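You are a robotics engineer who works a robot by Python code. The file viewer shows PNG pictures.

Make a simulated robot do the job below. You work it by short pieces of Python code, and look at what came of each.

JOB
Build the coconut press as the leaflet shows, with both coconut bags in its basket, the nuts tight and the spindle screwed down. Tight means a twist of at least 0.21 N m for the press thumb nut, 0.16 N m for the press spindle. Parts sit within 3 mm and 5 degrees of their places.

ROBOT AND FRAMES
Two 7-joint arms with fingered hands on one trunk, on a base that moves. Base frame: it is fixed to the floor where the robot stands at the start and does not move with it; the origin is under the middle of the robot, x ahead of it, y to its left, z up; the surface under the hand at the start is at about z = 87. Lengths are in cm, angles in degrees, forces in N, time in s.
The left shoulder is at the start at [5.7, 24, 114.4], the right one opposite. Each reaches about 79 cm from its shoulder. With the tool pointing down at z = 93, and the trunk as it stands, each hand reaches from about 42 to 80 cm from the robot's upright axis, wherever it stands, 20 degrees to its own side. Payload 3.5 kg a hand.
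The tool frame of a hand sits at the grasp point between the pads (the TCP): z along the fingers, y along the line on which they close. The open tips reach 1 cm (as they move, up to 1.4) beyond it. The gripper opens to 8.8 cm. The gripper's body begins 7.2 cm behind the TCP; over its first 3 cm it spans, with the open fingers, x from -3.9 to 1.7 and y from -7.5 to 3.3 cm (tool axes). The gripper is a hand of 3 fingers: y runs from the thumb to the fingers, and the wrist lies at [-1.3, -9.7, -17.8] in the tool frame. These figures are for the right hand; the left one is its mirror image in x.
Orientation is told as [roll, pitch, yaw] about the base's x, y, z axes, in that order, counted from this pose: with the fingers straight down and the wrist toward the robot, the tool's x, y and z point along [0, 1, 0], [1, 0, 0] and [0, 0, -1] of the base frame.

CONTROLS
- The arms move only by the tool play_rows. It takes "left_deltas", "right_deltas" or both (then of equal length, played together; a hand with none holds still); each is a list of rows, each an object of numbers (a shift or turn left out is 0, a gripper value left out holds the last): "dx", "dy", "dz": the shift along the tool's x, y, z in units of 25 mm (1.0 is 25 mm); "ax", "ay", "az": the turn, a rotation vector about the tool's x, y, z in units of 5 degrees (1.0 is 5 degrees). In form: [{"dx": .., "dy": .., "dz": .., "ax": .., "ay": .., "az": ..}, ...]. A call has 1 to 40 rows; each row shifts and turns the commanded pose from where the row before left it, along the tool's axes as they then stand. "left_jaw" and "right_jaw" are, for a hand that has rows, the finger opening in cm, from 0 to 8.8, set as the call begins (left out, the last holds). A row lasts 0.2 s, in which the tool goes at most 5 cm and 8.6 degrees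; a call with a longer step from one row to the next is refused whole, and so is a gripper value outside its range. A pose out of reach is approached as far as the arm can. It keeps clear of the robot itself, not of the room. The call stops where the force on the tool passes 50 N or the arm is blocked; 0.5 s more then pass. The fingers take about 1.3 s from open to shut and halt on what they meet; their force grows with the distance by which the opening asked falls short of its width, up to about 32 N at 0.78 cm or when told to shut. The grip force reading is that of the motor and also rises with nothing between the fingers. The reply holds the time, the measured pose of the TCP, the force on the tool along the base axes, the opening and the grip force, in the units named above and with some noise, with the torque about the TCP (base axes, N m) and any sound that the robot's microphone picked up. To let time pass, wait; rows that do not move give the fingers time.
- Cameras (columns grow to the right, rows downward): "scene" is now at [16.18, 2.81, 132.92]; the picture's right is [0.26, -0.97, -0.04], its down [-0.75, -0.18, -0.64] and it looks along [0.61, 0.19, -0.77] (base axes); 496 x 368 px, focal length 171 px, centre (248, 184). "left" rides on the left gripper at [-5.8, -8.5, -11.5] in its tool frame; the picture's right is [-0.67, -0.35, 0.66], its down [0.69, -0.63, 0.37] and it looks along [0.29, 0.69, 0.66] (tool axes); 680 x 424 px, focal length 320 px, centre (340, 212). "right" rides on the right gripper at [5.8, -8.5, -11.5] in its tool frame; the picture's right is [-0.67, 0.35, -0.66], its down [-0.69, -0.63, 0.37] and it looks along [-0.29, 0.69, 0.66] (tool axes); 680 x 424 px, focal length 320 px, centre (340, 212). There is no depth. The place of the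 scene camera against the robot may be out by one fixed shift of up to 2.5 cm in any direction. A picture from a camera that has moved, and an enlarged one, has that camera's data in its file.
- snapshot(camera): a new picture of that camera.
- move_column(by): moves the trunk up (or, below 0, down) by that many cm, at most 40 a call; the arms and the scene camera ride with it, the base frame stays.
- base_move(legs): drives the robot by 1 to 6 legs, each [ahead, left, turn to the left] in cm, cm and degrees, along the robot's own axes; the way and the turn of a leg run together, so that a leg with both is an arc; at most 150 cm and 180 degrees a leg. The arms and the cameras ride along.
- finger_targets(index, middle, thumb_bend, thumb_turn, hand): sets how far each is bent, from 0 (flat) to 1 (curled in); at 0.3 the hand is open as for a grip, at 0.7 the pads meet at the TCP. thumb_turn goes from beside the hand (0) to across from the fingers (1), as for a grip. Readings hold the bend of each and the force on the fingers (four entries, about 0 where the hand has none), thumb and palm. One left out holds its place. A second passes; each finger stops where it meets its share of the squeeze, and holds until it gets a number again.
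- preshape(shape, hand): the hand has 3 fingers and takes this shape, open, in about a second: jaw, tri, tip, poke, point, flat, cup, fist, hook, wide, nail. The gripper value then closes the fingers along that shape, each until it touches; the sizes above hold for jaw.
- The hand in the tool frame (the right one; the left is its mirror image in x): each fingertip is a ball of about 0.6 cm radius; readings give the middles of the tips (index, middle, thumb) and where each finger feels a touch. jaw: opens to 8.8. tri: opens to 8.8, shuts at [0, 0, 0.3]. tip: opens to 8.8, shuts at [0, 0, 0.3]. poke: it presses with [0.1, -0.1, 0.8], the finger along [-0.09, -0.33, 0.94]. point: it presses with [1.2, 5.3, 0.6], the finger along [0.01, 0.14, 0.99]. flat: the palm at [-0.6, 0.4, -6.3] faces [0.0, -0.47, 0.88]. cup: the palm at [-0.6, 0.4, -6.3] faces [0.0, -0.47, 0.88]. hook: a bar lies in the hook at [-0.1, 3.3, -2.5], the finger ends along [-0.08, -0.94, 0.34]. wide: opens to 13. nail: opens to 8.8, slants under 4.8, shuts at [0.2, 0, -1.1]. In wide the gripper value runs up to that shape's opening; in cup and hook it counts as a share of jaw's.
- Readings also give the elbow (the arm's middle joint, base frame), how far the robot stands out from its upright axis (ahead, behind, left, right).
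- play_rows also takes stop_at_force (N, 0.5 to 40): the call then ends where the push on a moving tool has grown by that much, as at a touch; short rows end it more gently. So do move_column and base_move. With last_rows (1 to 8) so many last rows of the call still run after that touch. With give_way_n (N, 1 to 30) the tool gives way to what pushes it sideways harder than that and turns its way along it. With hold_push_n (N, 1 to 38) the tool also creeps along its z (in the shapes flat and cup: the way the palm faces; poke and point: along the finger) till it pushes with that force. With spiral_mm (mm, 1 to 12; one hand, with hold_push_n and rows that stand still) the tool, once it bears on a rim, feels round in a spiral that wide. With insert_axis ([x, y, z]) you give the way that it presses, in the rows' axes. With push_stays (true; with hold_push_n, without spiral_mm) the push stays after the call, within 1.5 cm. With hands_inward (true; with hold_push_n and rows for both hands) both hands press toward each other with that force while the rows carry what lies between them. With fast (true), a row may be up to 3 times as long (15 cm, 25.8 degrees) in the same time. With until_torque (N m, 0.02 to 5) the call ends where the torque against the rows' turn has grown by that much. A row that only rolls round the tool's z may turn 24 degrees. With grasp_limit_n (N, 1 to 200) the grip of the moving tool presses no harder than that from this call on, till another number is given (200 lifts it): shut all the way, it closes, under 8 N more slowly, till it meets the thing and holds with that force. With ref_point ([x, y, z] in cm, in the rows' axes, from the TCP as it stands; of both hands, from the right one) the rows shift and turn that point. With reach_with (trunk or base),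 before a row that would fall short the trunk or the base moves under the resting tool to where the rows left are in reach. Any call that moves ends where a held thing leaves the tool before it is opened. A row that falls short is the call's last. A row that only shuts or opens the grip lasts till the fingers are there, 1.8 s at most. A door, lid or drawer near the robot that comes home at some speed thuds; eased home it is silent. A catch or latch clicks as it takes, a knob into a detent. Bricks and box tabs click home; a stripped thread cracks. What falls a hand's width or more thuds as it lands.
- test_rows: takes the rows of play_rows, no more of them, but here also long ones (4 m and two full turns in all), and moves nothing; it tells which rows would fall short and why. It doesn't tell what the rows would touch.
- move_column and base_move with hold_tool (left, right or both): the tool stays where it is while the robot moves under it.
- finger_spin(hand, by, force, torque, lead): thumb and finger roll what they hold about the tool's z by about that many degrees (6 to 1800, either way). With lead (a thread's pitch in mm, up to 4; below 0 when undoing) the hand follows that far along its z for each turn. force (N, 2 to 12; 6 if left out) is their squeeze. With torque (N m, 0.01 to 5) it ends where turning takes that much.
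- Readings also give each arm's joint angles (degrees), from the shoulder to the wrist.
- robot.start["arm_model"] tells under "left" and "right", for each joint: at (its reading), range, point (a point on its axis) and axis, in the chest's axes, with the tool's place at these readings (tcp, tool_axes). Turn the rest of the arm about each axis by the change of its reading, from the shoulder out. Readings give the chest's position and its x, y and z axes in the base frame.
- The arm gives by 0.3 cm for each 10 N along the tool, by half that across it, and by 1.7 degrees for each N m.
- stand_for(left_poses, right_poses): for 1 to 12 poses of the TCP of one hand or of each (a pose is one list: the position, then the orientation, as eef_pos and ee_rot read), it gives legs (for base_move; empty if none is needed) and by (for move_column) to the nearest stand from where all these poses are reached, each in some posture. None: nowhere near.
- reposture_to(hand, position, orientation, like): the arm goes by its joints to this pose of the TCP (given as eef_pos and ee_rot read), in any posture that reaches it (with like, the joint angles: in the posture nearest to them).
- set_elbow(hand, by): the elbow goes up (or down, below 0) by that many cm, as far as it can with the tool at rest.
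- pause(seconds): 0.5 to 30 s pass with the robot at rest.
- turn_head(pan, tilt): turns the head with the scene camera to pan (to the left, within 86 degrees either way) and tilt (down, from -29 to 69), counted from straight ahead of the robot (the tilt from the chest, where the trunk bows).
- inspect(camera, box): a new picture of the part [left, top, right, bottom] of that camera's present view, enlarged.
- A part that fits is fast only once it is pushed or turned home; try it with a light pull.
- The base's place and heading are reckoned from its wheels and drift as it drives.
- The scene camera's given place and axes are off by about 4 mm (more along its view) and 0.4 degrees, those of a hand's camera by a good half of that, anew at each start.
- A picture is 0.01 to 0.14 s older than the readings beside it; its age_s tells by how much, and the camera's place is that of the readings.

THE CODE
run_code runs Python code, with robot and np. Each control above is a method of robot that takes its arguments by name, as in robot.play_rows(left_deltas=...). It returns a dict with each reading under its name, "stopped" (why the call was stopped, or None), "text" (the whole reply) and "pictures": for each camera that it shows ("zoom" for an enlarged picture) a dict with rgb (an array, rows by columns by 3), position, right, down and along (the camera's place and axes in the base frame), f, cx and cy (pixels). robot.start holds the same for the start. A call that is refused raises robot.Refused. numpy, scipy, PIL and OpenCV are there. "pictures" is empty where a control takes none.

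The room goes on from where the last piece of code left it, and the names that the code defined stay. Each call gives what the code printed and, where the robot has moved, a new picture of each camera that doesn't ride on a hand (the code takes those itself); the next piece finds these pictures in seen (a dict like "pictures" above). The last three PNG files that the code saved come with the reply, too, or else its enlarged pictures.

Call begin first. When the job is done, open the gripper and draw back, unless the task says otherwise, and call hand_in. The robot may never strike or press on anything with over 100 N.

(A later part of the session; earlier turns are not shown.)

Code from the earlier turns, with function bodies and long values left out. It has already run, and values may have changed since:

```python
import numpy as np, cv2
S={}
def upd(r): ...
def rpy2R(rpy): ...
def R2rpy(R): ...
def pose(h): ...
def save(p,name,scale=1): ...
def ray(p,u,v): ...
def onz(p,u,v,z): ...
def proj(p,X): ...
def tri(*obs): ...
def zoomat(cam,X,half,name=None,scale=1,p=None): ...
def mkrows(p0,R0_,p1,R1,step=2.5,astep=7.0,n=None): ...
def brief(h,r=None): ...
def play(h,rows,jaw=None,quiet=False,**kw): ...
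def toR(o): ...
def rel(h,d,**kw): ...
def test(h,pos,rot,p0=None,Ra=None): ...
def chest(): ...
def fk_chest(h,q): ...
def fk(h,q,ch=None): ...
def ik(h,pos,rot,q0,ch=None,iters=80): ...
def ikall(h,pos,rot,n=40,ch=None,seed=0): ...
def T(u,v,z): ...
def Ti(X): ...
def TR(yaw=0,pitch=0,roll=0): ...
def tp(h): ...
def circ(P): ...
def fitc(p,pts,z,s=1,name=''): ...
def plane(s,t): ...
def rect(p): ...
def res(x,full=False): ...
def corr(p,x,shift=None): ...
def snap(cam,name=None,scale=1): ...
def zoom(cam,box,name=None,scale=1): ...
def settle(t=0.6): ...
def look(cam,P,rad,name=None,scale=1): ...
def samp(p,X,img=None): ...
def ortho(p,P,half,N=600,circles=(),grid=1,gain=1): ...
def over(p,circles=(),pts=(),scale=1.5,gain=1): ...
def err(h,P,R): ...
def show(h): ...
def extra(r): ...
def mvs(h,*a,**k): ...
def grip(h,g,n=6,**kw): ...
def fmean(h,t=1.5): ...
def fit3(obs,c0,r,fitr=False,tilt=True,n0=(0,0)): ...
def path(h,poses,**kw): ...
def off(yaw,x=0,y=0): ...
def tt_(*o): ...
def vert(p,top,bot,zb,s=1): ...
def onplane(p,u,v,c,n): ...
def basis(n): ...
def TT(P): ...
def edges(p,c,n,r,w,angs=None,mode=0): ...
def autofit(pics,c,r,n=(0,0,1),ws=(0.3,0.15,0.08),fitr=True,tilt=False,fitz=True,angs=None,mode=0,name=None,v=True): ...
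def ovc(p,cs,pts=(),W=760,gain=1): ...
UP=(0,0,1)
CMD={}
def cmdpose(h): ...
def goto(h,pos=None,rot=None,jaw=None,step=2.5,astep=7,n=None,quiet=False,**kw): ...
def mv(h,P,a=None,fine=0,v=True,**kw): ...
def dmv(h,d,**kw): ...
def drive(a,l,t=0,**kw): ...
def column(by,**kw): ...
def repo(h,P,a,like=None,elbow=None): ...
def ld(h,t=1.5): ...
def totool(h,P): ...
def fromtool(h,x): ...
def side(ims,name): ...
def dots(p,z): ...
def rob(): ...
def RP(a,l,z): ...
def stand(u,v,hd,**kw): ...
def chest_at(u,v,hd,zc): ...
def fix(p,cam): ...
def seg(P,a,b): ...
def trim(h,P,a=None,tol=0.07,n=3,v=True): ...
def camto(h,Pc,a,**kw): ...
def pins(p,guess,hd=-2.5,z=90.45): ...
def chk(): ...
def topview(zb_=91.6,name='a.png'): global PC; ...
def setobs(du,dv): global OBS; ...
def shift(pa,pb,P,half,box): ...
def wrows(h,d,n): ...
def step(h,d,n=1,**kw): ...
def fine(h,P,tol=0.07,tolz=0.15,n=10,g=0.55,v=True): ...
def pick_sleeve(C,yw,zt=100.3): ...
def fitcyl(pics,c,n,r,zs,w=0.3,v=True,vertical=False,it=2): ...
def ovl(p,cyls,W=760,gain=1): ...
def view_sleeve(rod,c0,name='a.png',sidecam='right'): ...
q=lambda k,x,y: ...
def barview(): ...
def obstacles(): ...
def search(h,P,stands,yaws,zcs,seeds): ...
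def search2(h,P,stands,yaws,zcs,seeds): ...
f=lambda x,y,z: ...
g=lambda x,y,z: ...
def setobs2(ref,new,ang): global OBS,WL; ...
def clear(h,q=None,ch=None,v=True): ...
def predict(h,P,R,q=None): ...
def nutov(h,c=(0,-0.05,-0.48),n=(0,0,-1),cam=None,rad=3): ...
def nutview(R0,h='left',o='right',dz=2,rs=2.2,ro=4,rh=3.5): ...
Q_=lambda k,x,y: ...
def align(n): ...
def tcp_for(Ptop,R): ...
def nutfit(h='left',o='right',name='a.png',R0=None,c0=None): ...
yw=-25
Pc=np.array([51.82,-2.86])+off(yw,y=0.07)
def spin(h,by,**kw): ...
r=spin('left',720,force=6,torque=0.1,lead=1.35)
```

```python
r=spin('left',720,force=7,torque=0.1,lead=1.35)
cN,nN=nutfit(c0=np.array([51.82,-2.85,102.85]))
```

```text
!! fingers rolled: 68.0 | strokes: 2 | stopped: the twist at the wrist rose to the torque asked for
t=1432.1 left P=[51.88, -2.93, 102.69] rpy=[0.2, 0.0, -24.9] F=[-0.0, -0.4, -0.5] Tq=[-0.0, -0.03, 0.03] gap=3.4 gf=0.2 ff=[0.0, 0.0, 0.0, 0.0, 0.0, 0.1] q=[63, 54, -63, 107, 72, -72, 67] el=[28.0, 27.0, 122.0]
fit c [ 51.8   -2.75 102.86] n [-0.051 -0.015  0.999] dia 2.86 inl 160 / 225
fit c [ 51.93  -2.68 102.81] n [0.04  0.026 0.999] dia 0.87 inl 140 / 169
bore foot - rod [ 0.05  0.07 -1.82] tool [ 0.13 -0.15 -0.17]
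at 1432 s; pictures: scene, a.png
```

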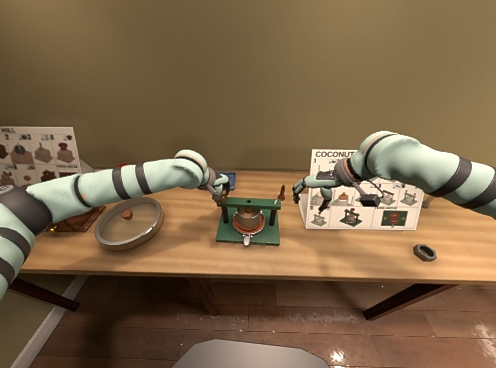

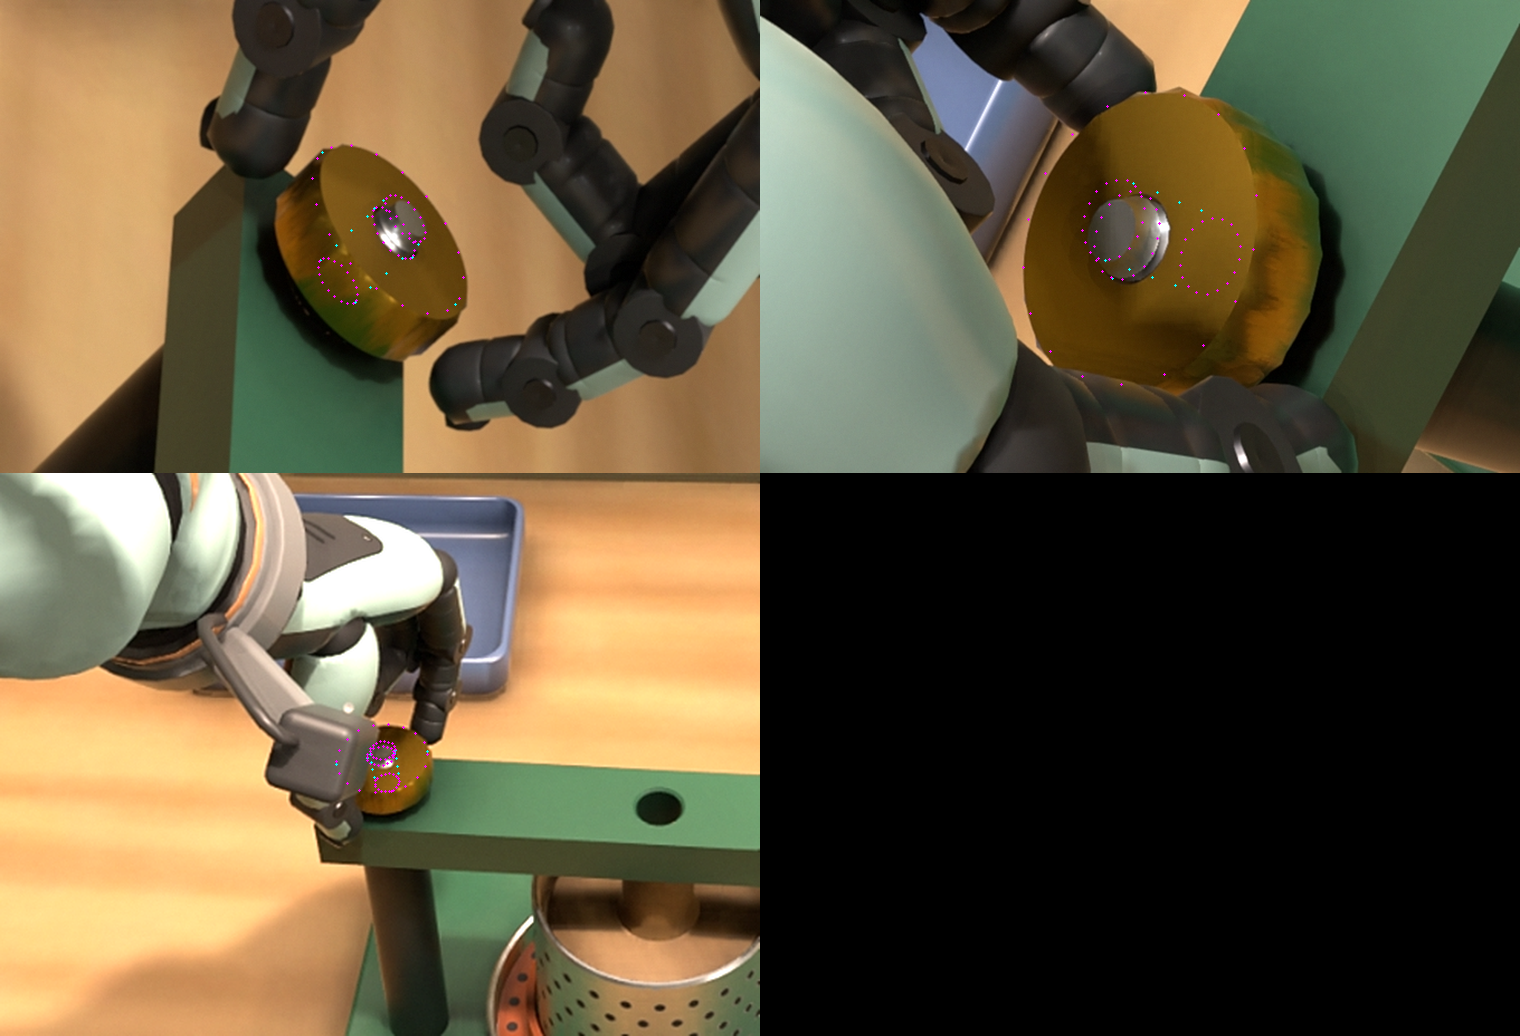

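```python
def tq(h,n=8):
    a=[];f=[]
    for i in range(n):
        settle(0.5);a.append(Ti(S[h+'_ft_torque']));f.append(Ti(S[h+'_mean force']))
    return np.mean(a,0),np.mean(f,0)
t0,f0=tq('left');print('free',t0.round(3),f0.round(2))
grip('left',0,grasp_limit_n=22,n=6)
t1,f1=tq('left');print('gripped',t1.round(3),f1.round(2),S['left_touch'])
ref_s=look('scene',(51.6,-11.6,95),13)
def twist(h,deg,lim=None,n=6):
    kw={} if lim is None else dict(until_torque=lim)
    k=max(1,int(np.ceil(abs(deg)/1.0)))
    r=play(h,[dict(az=deg/5/k)]*k,quiet=True,**kw);extra(r);CMD.pop(h,None)
    t,f=tq(h,n);print('yaw',tp(h)[1][2],'Tz',t[2].round(3),'Txy',t[:2].round(2),'F',f.round(1),'tips',S[h+'_fingertips'][0],S[h+'_fingertips'][2],'ff',S[h+'_finger forces'][0],S[h+'_finger forces'][4]);return t[2]
for i in range(8):
    t=twist('left',2)
    if abs(t)>0.2: break
```

```text
free [ 0.005  0.006 -0.002] [-0.06 -0.01 -0.01]
t=1437.7 left P=[51.86, -2.9, 102.66] rpy=[0.2, 0.0, -24.9] F=[-2.4, 0.3, -0.2] Tq=[-0.04, -0.03, -0.03] gap=2.38 gf=21.9 ff=[20.0, 0.1, 0.1, 0.0, 21.7, 0.1] q=[63, 54, -63, 107, 72, -72, 67] el=[28.0, 27.0, 122.0]
   tips [[-0.14, 1.77, 0.34], [0.66, -0.38, -4.73], [0.12, -1.76, 0.22]]
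gripped [ 0.005 -0.011 -0.064] [-1.55  1.13  0.05] [[-0.19, 1.67, 0.27], None, [-0.18, -1.47, 0.23]]
yaw -27.1 Tz 0.02 Txy [ 0.01 -0.  ] F [-1.9 -1.3  0.6] tips [0.04, 1.7, 0.17] [0.01, -1.84, 0.23] ff 21.2 21.9
yaw -28.7 Tz 0.032 Txy [-0.01  0.01] F [-3.  -5.6  0.1] tips [0.04, 1.7, 0.17] [0.0, -1.82, 0.2] ff 21.1 21.1
yaw -30.9 Tz 0.125 Txy [-0.02  0.02] F [-5.4 -5.6  0. ] tips [0.04, 1.7, 0.17] [0.03, -1.81, 0.2] ff 20.2 23.6
yaw -32.8 Tz 0.155 Txy [-0.02  0.01] F [-5.6 -7.5  0. ] tips [0.04, 1.7, 0.17] [0.03, -1.81, 0.2] ff 20.7 24.7
yaw -34.8 Tz 0.12 Txy [-0.03 -0.02] F [-4.4 -4.6  0. ] tips [-0.34, 1.75, 0.29] [0.04, -1.83, 0.13] ff 23.1 20.3
yaw -37.2 Tz -0.085 Txy [-0.01  0.02] F [-4.7 -7.  -0.3] tips [-0.13, 1.69, 0.26] [-0.06, -1.65, 0.2] ff 21.8 21.2
yaw -39.1 Tz 0.023 Txy [-0.02  0.03] F [-5.7 -7.4  0. ] tips [-0.13, 1.69, 0.26] [-0.06, -1.65, 0.2] ff 20.5 20.8
yaw -40.8 Tz 0.128 Txy [-0.01  0.01] F [-6.  -7.   0.1] tips [-0.19, 1.72, 0.28] [-0.06, -1.65, 0.2] ff 19.2 21.8
at 1472 s; pictures: scene, 2001_zoom.png
```

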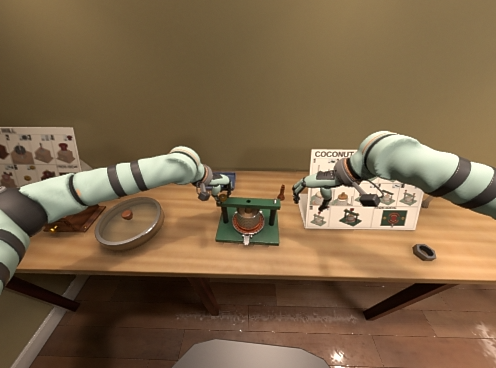

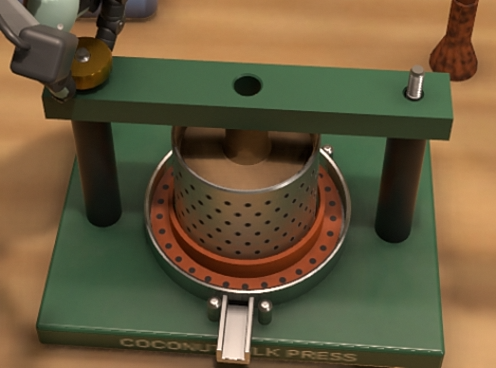

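```python
show('left')
zz=look('left',(51.82,-2.85,102.8),3);zo=look('right',(51.82,-2.85,102.8),3)
grip('left',3.9,n=4);settle(0.6);show('left')
now_s=look('scene',(51.6,-11.6,95),13)
a=ortho(ref_s,(51.6,-11.6,89),14,N=700,grid=2);b=ortho(now_s,(51.6,-11.6,89),14,N=700,grid=2)
side([a,b],'a.png');side([ovl(zz,[],gain=1.4),ovl(zo,[],gain=1.4)],'b.png')
```

```text
t=1471.8 left P=[51.56, -3.14, 102.72] rpy=[0.0, 0.0, -40.8] F=[-5.6, -5.6, 0.4] Tq=[-0.0, 0.02, 0.11] gap=2.17 gf=22.2 ff=[19.2, 0.1, 0.1, 0.0, 21.8, 0.0] q=[62, 56, -62, 103, 82, -63, 41] el=[28.0, 27.0, 122.0]
t=1474.0 left P=[51.67, -2.92, 102.63] rpy=[0.0, 0.1, -41.0] F=[-0.2, -0.2, -0.2] Tq=[0.02, -0.02, -0.06] gap=3.82 gf=0.1 ff=[0.0, 0.1, 0.0, 0.1, 0.2, 0.0] q=[62, 56, -62, 103, 81, -63, 41] el=[28.0, 28.0, 122.0]
   tips [[0.01, 2.51, 0.47], [0.62, -0.26, -4.04], [0.06, -2.59, 0.29]]
t=1474.6 left P=[51.66, -2.93, 102.62] rpy=[0.0, 0.1, -41.0] F=[-1.2, 0.1, 1.0] Tq=[-0.02, 0.01, -0.03] gap=3.82 gf=0.2 ff=[0.0, 0.0, 0.0, 0.0, 0.0, 0.0] q=[62, 56, -62, 103, 81, -63, 41] el=[28.0, 28.0, 122.0]
at 1475 s; pictures: scene, a.png, b.png
```

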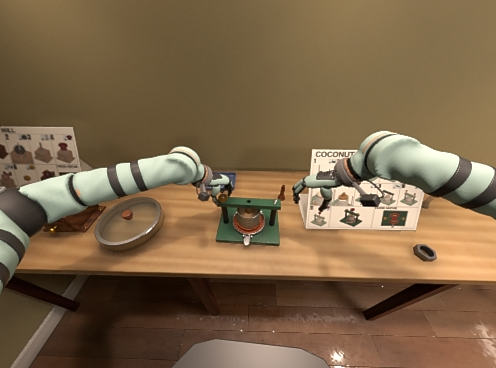

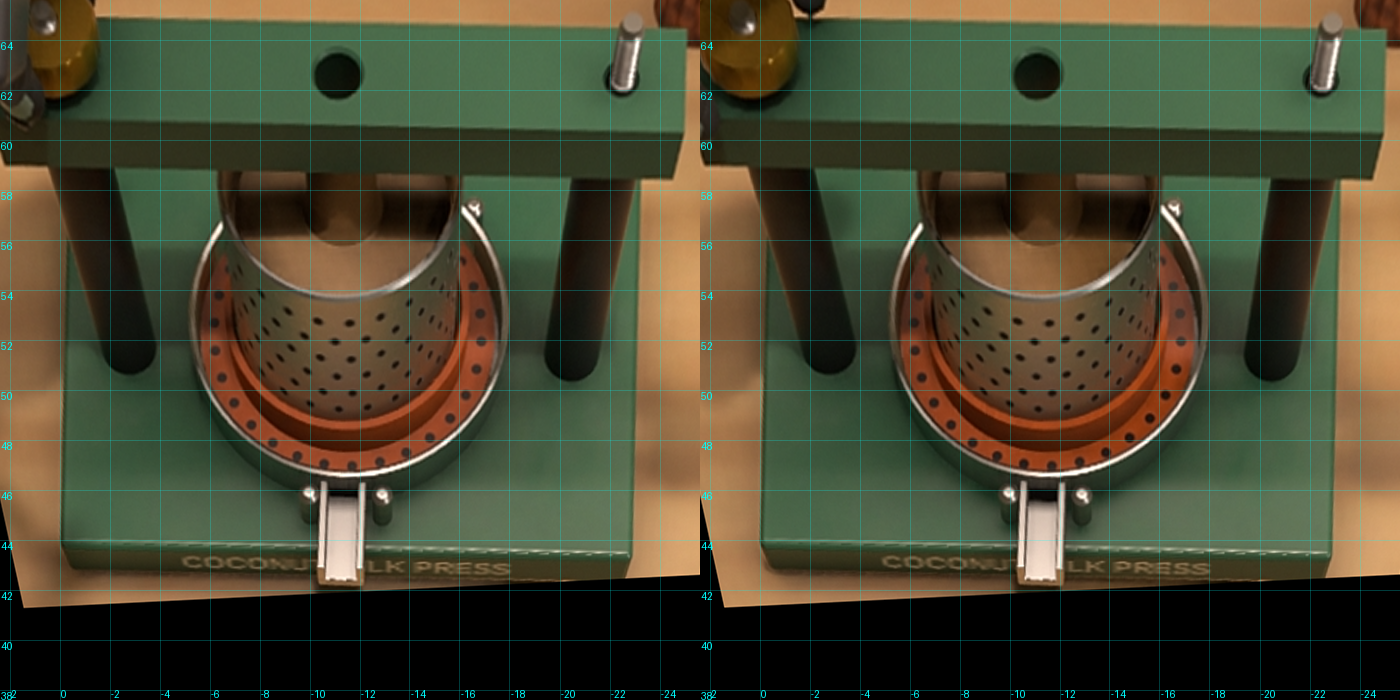

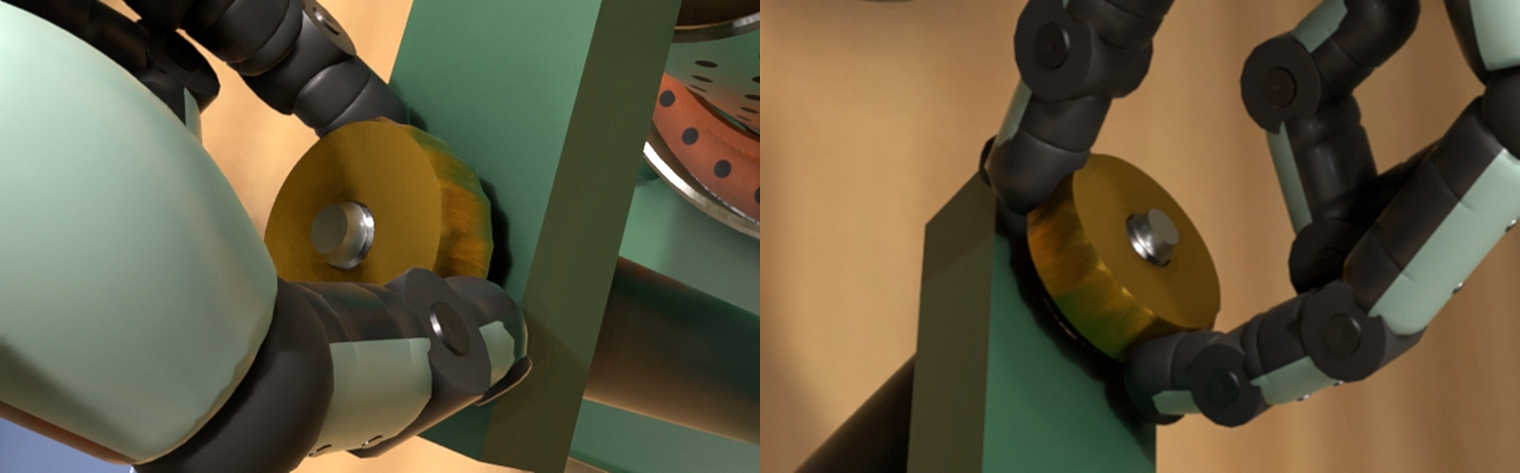

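```python
Pc=np.array([51.9,-2.82])
mvs('left',(*Pc,102.65),-22,step=0.2)
fine('left',(*Pc,102.65),tol=0.05,tolz=0.08)
k0=look('right',(51.82,-2.85,102.5),2.2)
r=spin('left',180,force=12,torque=0.28,lead=1.35)
k1=look('right',(51.82,-2.85,102.5),2.2)
side([ovl(k0,[],gain=1.5),ovl(k1,[],gain=1.5)],'a.png')
```

```text
t=1476.1 left P=[52.01, -2.66, 102.77] rpy=[0.0, -0.2, -22.0] F=[0.3, -0.1, -0.2] Tq=[-0.02, 0.02, -0.01] gap=3.85 gf=0.1 ff=[0.0, 0.0, 0.0, 0.0, 0.1, 0.1] q=[63, 54, -63, 107, 71, -74, 71] el=[29.0, 27.0, 122.0]
fine 2 err [-0.03  0.01 -0.01]
   !! fingers rolled: 152.0 | strokes: 7 | stopped: the twist at the wrist rose to the torque asked for
t=1507.6 left P=[51.88, -2.85, 102.87] rpy=[0.2, -0.3, -21.8] F=[0.4, -0.3, 0.4] Tq=[-0.0, -0.04, 0.02] gap=4.6 gf=0.2 ff=[0.1, 0.0, 0.0, 0.0, 0.0, 0.1] q=[63, 54, -63, 107, 71, -75, 72] el=[29.0, 27.0, 122.0]
at 1508 s; pictures: scene, a.png
```

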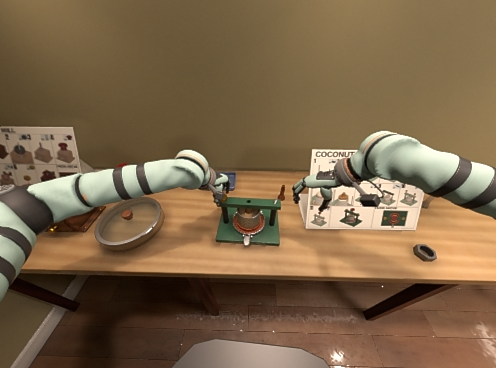

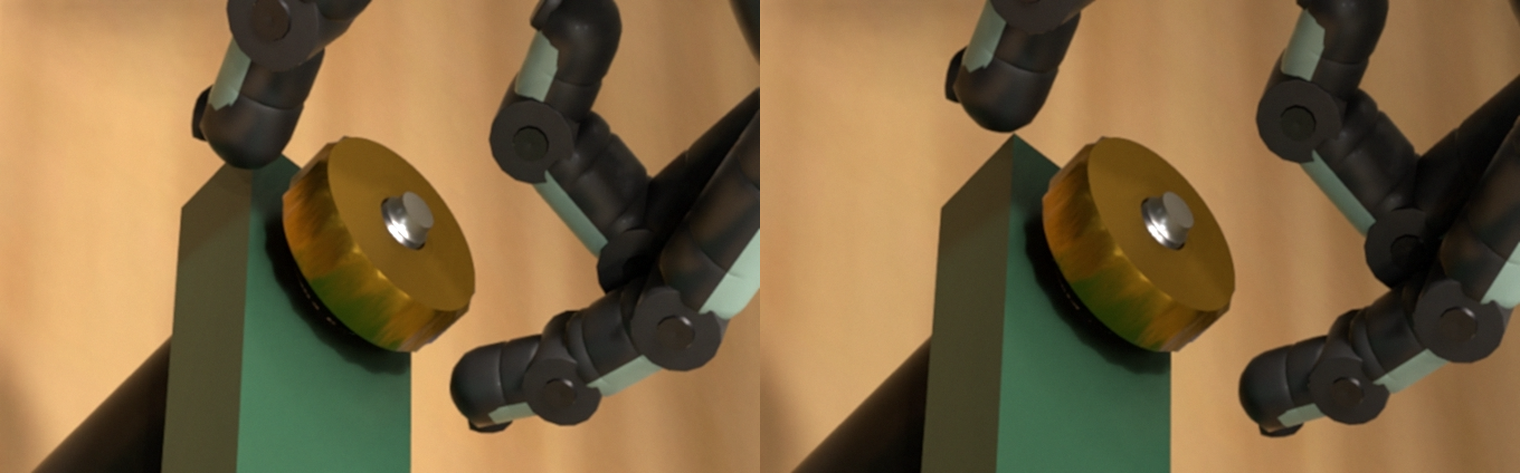

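```python
mvs('left',(*Pc,106),-15,step=0.6)
upd(robot.preshape(shape='tri',hand='left'));grip('left',4.0,n=5)
Pt=np.array([51.85,-2.8])+off(-15,y=-0.0)
mvs('left',(*Pt,102.75),-15,step=0.4,stop_at_force=3)
fine('left',(*Pt,102.68),tol=0.06,tolz=0.08)
grip('left',0,grasp_limit_n=30,n=7)
def relax(h,tol=1.5,n=5,k=0.018):
    for i in range(n):
        settle(0.6);F=Ti(S[h+'_mean force'])
        if np.linalg.norm(F[:2])<tol: break
        step(h,np.r_[np.clip(F[:2]*k,-0.15,0.15),0])
    CMD.pop(h,None);return F
print(relax('left'));t1,f1=tq('left');print('gripped',t1.round(3),f1.round(2),S['left_touch'],tp('left'))
k0=look('right',(51.82,-2.85,102.5),2.2,'a.png')
```

```text
t=1509.6 left P=[51.75, -2.86, 106.08] rpy=[0.1, 0.0, -15.2] F=[0.1, 0.1, 0.5] Tq=[-0.04, 0.0, 0.0] gap=4.6 gf=0.0 ff=[0.0, 0.0, 0.1, 0.0, 0.1, 0.0] q=[67, 55, -62, 109, 75, -83, 82] el=[29.0, 26.0, 124.0]
t=1512.7 left P=[51.75, -2.86, 106.08] rpy=[0.1, 0.0, -15.2] F=[0.1, -0.0, -0.2] Tq=[0.04, -0.03, 0.01] gap=4.03 gf=0.0 ff=[0.1, 0.0, 0.0, 0.0, 0.0, 0.0] q=[67, 55, -62, 109, 75, -83, 82] el=[29.0, 26.0, 124.0]
   tips [[-0.66, 2.62, 0.39], [0.77, 2.59, 0.36], [0.07, -2.67, 0.22]]
t=1515.4 left P=[51.74, -2.85, 102.76] rpy=[0.1, 0.0, -15.2] F=[0.7, 0.9, -1.2] Tq=[-0.01, -0.04, -0.02] gap=4.03 gf=0.0 ff=[0.0, 0.1, 0.1, 0.0, 0.0, 0.0] q=[64, 53, -64, 108, 70, -80, 82] el=[29.0, 26.0, 122.0]
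fine 9 err [ 0.08  0.01 -0.04]
t=1527.2 left P=[51.81, -2.94, 102.71] rpy=[0.1, 0.0, -15.3] F=[-1.1, -0.2, -0.6] Tq=[-0.02, -0.0, -0.08] gap=1.81 gf=30.1 ff=[17.7, 14.7, 0.1, 0.0, 28.7, 0.1] q=[64, 53, -64, 108, 69, -80, 82] el=[29.0, 26.0, 122.0]
   tips [[-0.61, 1.73, 0.44], [0.86, 1.63, 0.26], [-0.02, -1.8, 0.2]]
[ 0.15994153  0.24923625 -0.24      ]
gripped [-0.044 -0.037 -0.097] [14.94 -8.65  0.55] [[-0.8, 0.69, 0.04], [0.76, 0.42, 0.31], None] (array([ 52.51,  -3.16, 102.86]), array([  0. ,  -0.4, -15.1]))
at 1537 s; pictures: scene, a.png
```

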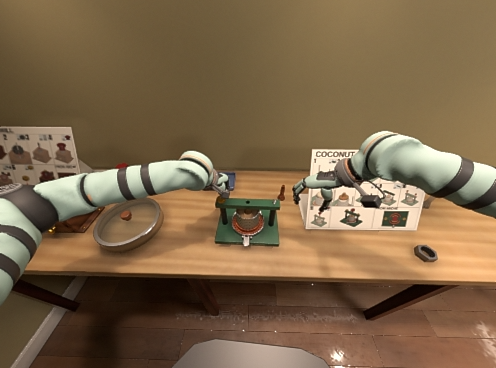

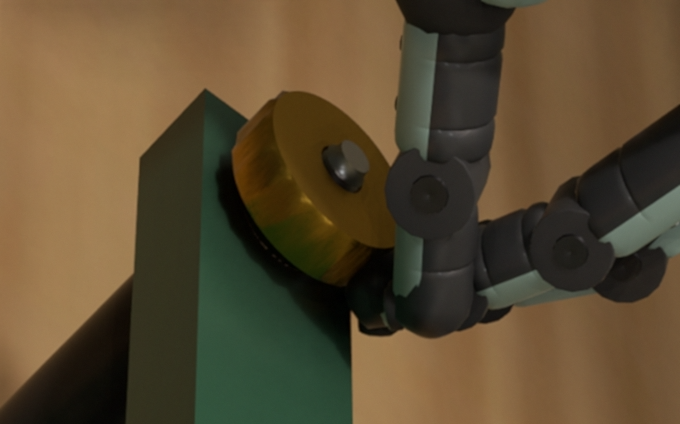

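```python
show('left');print(S['left_fingertips'],S['left_bend'])
zz=look('left',(51.82,-2.85,102.8),4);zs=look('scene',(51.6,-6,100),8)
side([ovl(zz,[],gain=1.4),ovl(zs,[],gain=1.2)],'a.png')
```

```text
t=1536.7 left P=[52.51, -3.16, 102.86] rpy=[0.0, -0.4, -15.1] F=[19.6, -6.2, 1.3] Tq=[-0.04, -0.06, -0.09] gap=0.13 gf=30.2 ff=[16.8, 14.0, 0.0, 0.0, 0.0, 0.0] q=[64, 53, -63, 108, 69, -80, 82] el=[29.0, 26.0, 122.0]
[[-0.63, 0.7, 0.43], [0.8, 0.72, 0.32], [-1.32, 1.11, -0.59]] [0.69, 0.69, 0.81, 0.96]
at 1537 s; pictures: a.png
```

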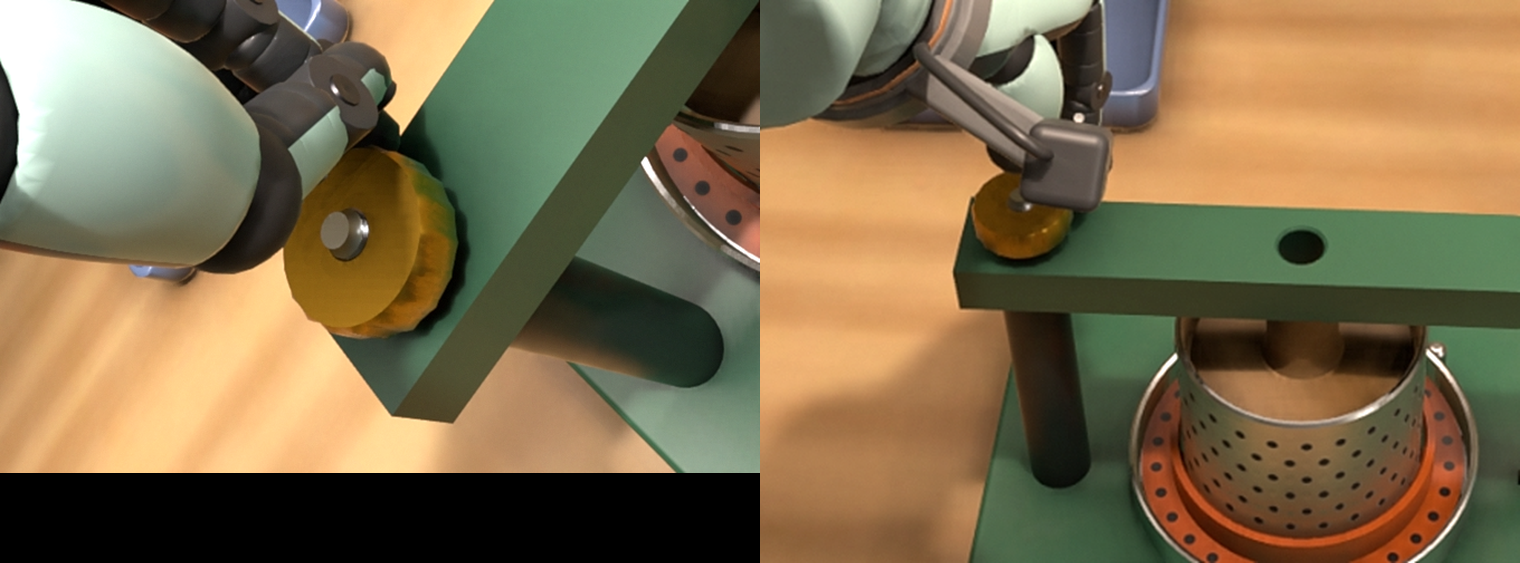

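```python
d=np.r_[off(-15,y=1),0]
for i in range(8):
    step('left',d*0.25,3);settle(0.5);F=Ti(S['left_mean force']);print(tp('left')[0],F.round(1),S['left_finger forces'])
    if np.linalg.norm(F)<1.0: break
step('left',d*0.3,2)
step('left',(0,0,4),8,stop_at_force=4);settle(0.5)
grip('left',4.2,n=6)
mvs('left',(52,3,112),-20)
now_s=look('scene',(51.6,-11.6,95),13)
a=ortho(ref_s,(51.6,-11.6,89),14,N=700,grid=2);b=ortho(now_s,(51.6,-11.6,89),14,N=700,grid=2)
side([a,b],'a.png')
```

```text
!! stopped in row 2 (left hand): the held thing left the tool; the commanded pose is now the measured one
[ 52.7   -3.27 102.93] [13.  -4.6 -2.7] [0.1, 11.4, 0.0, 0.0, 0.1, 0.0]
[ 52.82  -3.23 102.78] [11.2 -4.2 -2.2] [0.0, 10.7, 0.1, 0.1, 0.1, 0.1]
[ 53.11  -3.29 102.96] [ 9.4 -3.1 -2.4] [0.1, 9.9, 0.0, 0.0, 0.0, 0.1]
[ 53.28  -3.4  102.77] [ 7.2 -3.3 -3.4] [0.0, 7.4, 0.0, 0.0, 0.0, 0.0]
[ 53.43  -3.37 102.78] [ 7.2 -2.6 -3.1] [0.1, 7.0, 0.0, 0.1, 0.1, 0.0]
[ 53.63  -3.32 102.72] [ 5.8 -1.6 -2.8] [0.0, 6.0, 0.1, 0.0, 0.0, 0.1]
[ 53.73  -3.38 102.89] [ 4.  -1.7 -1.8] [0.0, 4.4, 0.1, 0.1, 0.0, 0.0]
[ 54.06  -3.45 103.01] [3.9 0.6 0.5] [0.0, 3.6, 0.1, 0.1, 0.1, 0.0]
t=1553.5 left P=[54.19, -3.55, 106.96] rpy=[0.1, -0.3, -15.1] F=[-0.4, -0.7, -0.4] Tq=[-0.02, 0.01, 0.04] gap=4.07 gf=0.1 ff=[0.0, 0.0, 0.0, 0.0, 0.0, 0.0] q=[69, 52, -62, 104, 76, -83, 79] el=[30.0, 25.0, 124.0]
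   tips [[-0.63, 2.68, 0.38], [0.73, 2.67, 0.29], [-0.04, -2.84, 0.28]]
t=1555.4 left P=[51.87, 3.06, 112.2] rpy=[0.0, -0.2, -19.8] F=[-0.6, -0.2, 0.3] Tq=[-0.02, 0.04, 0.07] gap=4.07 gf=0.1 ff=[0.0, 0.1, 0.1, 0.1, 0.1, 0.0] q=[68, 67, -56, 111, 88, -80, 67] el=[26.0, 31.0, 127.0]
at 1555 s; pictures: scene, a.png
```

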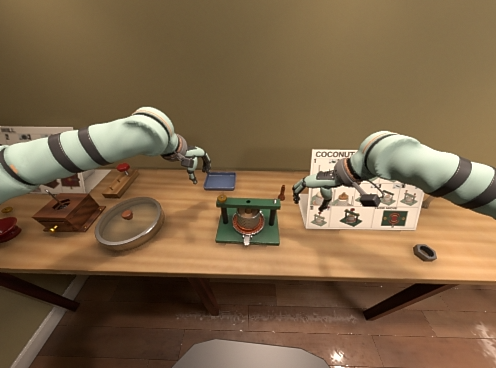

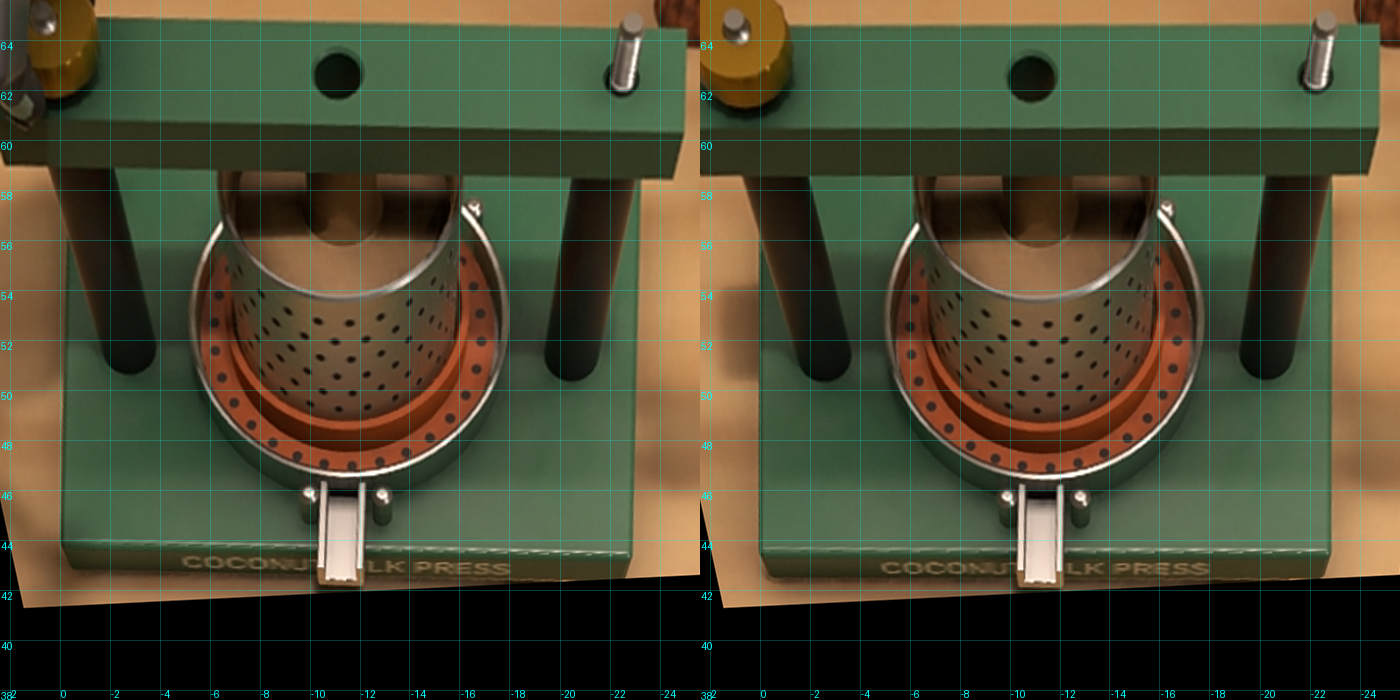

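```python
upd(robot.preshape(shape='tip',hand='left'));grip('left',4.4,n=4,grasp_limit_n=12)
RL=np.array([51.55,-2.6,103.19])
mvs('left',(51.6,-2.6,106.5),-22)
zs=look('scene',RL,1.5);zo=look('right',RL-np.array([0,0,0.5]),2.2);zh=look('left',RL-np.array([0,0,0.5]),2.2)
cN,nN,rN=autofit([zo,zh,zs],RL-np.array([0,0,0.33]),1.43,fitr=False,ws=(0.3,0.15,0.06))
side([ovl(p,[(cN,UP,rN,0,0)],gain=1.5) for p in (zo,zh,zs)],'a.png')
def knurl(p,c,z=101.85): return ortho(p,(c[0],c[1],z),2.2,N=600,grid=0,gain=1.7,circles=[(c[0],c[1],1.53)])
side([knurl(k1,(51.82,-2.82)),knurl(zo,cN),knurl(zh,cN)],'b.png')
```

```text
t=1557.8 left P=[51.91, 3.04, 112.15] rpy=[0.0, -0.2, -19.8] F=[0.5, -0.9, -0.9] Tq=[0.0, 0.01, 0.0] gap=4.35 gf=0.1 ff=[0.1, 0.0, 0.1, 0.0, 0.0, 0.1] q=[68, 67, -56, 111, 88, -80, 67] el=[26.0, 31.0, 127.0]
   tips [[0.0, 2.81, 0.36], [0.83, -0.29, -3.91], [0.02, -2.8, 0.28]]
t=1559.6 left P=[51.6, -2.79, 106.5] rpy=[0.1, -0.2, -22.0] F=[0.3, -0.4, -0.3] Tq=[0.02, 0.02, 0.0] gap=4.35 gf=0.0 ff=[0.1, 0.1, 0.0, 0.0, 0.0, 0.1] q=[66, 56, -60, 109, 77, -79, 72] el=[29.0, 28.0, 124.0]
fit c [ 51.63  -2.55 102.89] n [0. 0. 1.] dia 2.86 inl 133 / 199
at 1560 s; pictures: scene, a.png, b.png
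```

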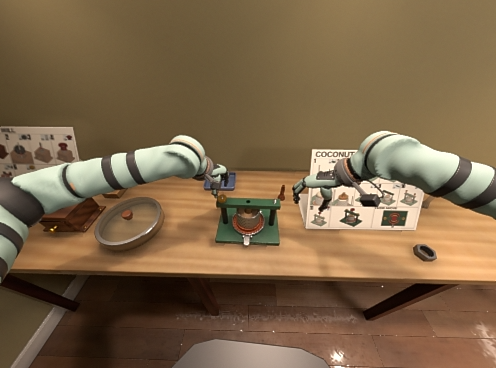

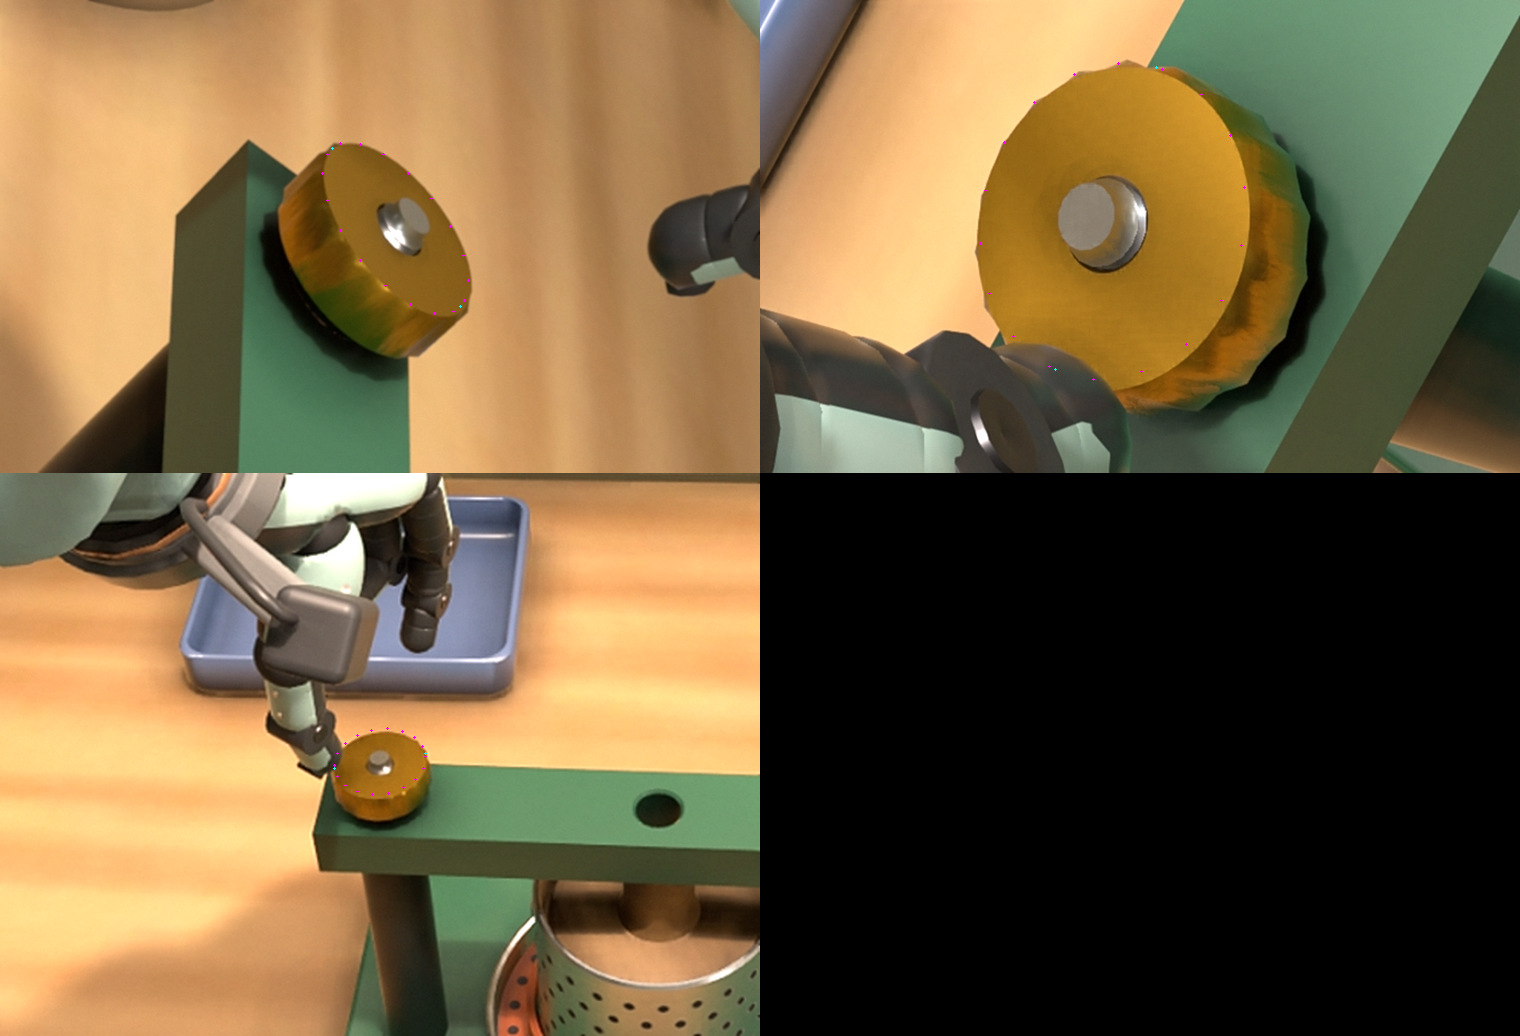

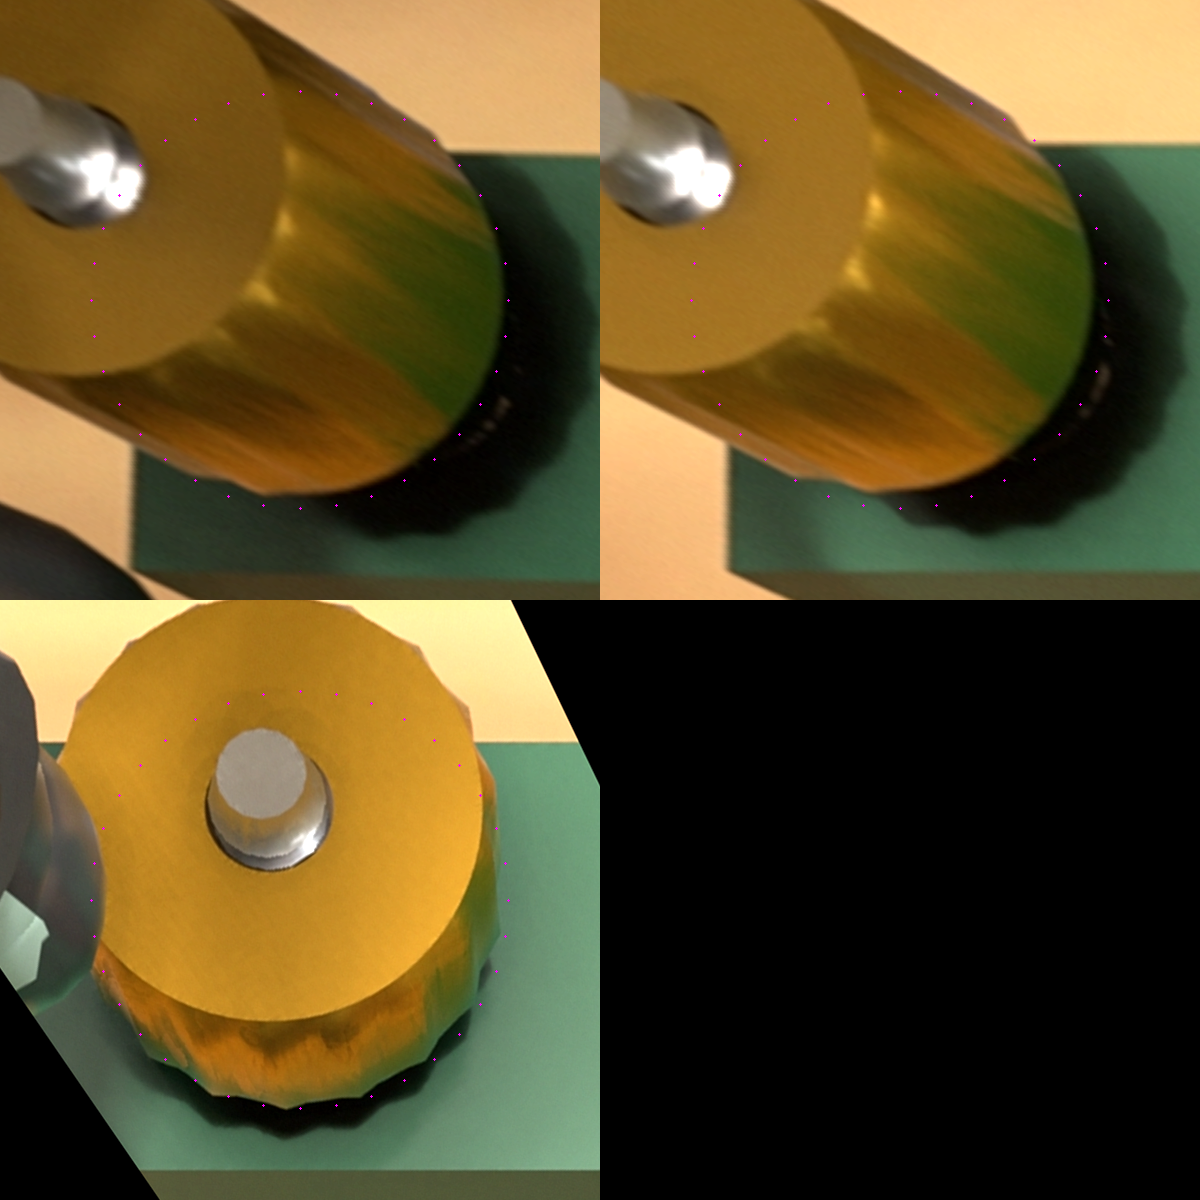

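```python
NL=np.array([51.63,-2.55]);Pc=NL+off(-22,y=0.06)
mvs('left',(*Pc,102.7),-22,step=0.4,stop_at_force=3)
fine('left',(*Pc,102.65),tol=0.05,tolz=0.08)
h0=look('left',(*NL,102.4),2.2);o0=look('right',(*NL,102.4),2.2)
r=spin('left',120,force=12,torque=0.32,lead=1.35)
h1=look('left',(*NL,102.4),2.2);o1=look('right',(*NL,102.4),2.2)
side([knurl(h0,NL),knurl(h1,NL),knurl(o0,NL),knurl(o1,NL)],'a.png')
```

```text
t=1562.6 left P=[51.74, -2.47, 102.55] rpy=[0.1, -0.2, -22.0] F=[-0.4, -0.8, -0.2] Tq=[0.03, 0.04, 0.01] gap=4.35 gf=0.1 ff=[0.1, 0.0, 0.0, 0.0, 0.0, 0.1] q=[62, 54, -62, 108, 70, -75, 71] el=[28.0, 27.0, 122.0]
fine 3 err [ 0.02 -0.04  0.07]
   !! fingers rolled: 122.0 | strokes: 7
t=1583.3 left P=[51.61, -2.49, 102.95] rpy=[0.1, -0.2, -22.0] F=[0.0, -1.6, -0.2] Tq=[-0.04, 0.0, -0.03] gap=3.57 gf=0.1 ff=[0.0, 0.0, 0.0, 0.0, 0.0, 0.0] q=[62, 54, -61, 108, 71, -76, 72] el=[28.0, 27.0, 122.0]
at 1583 s; pictures: scene, a.png
```

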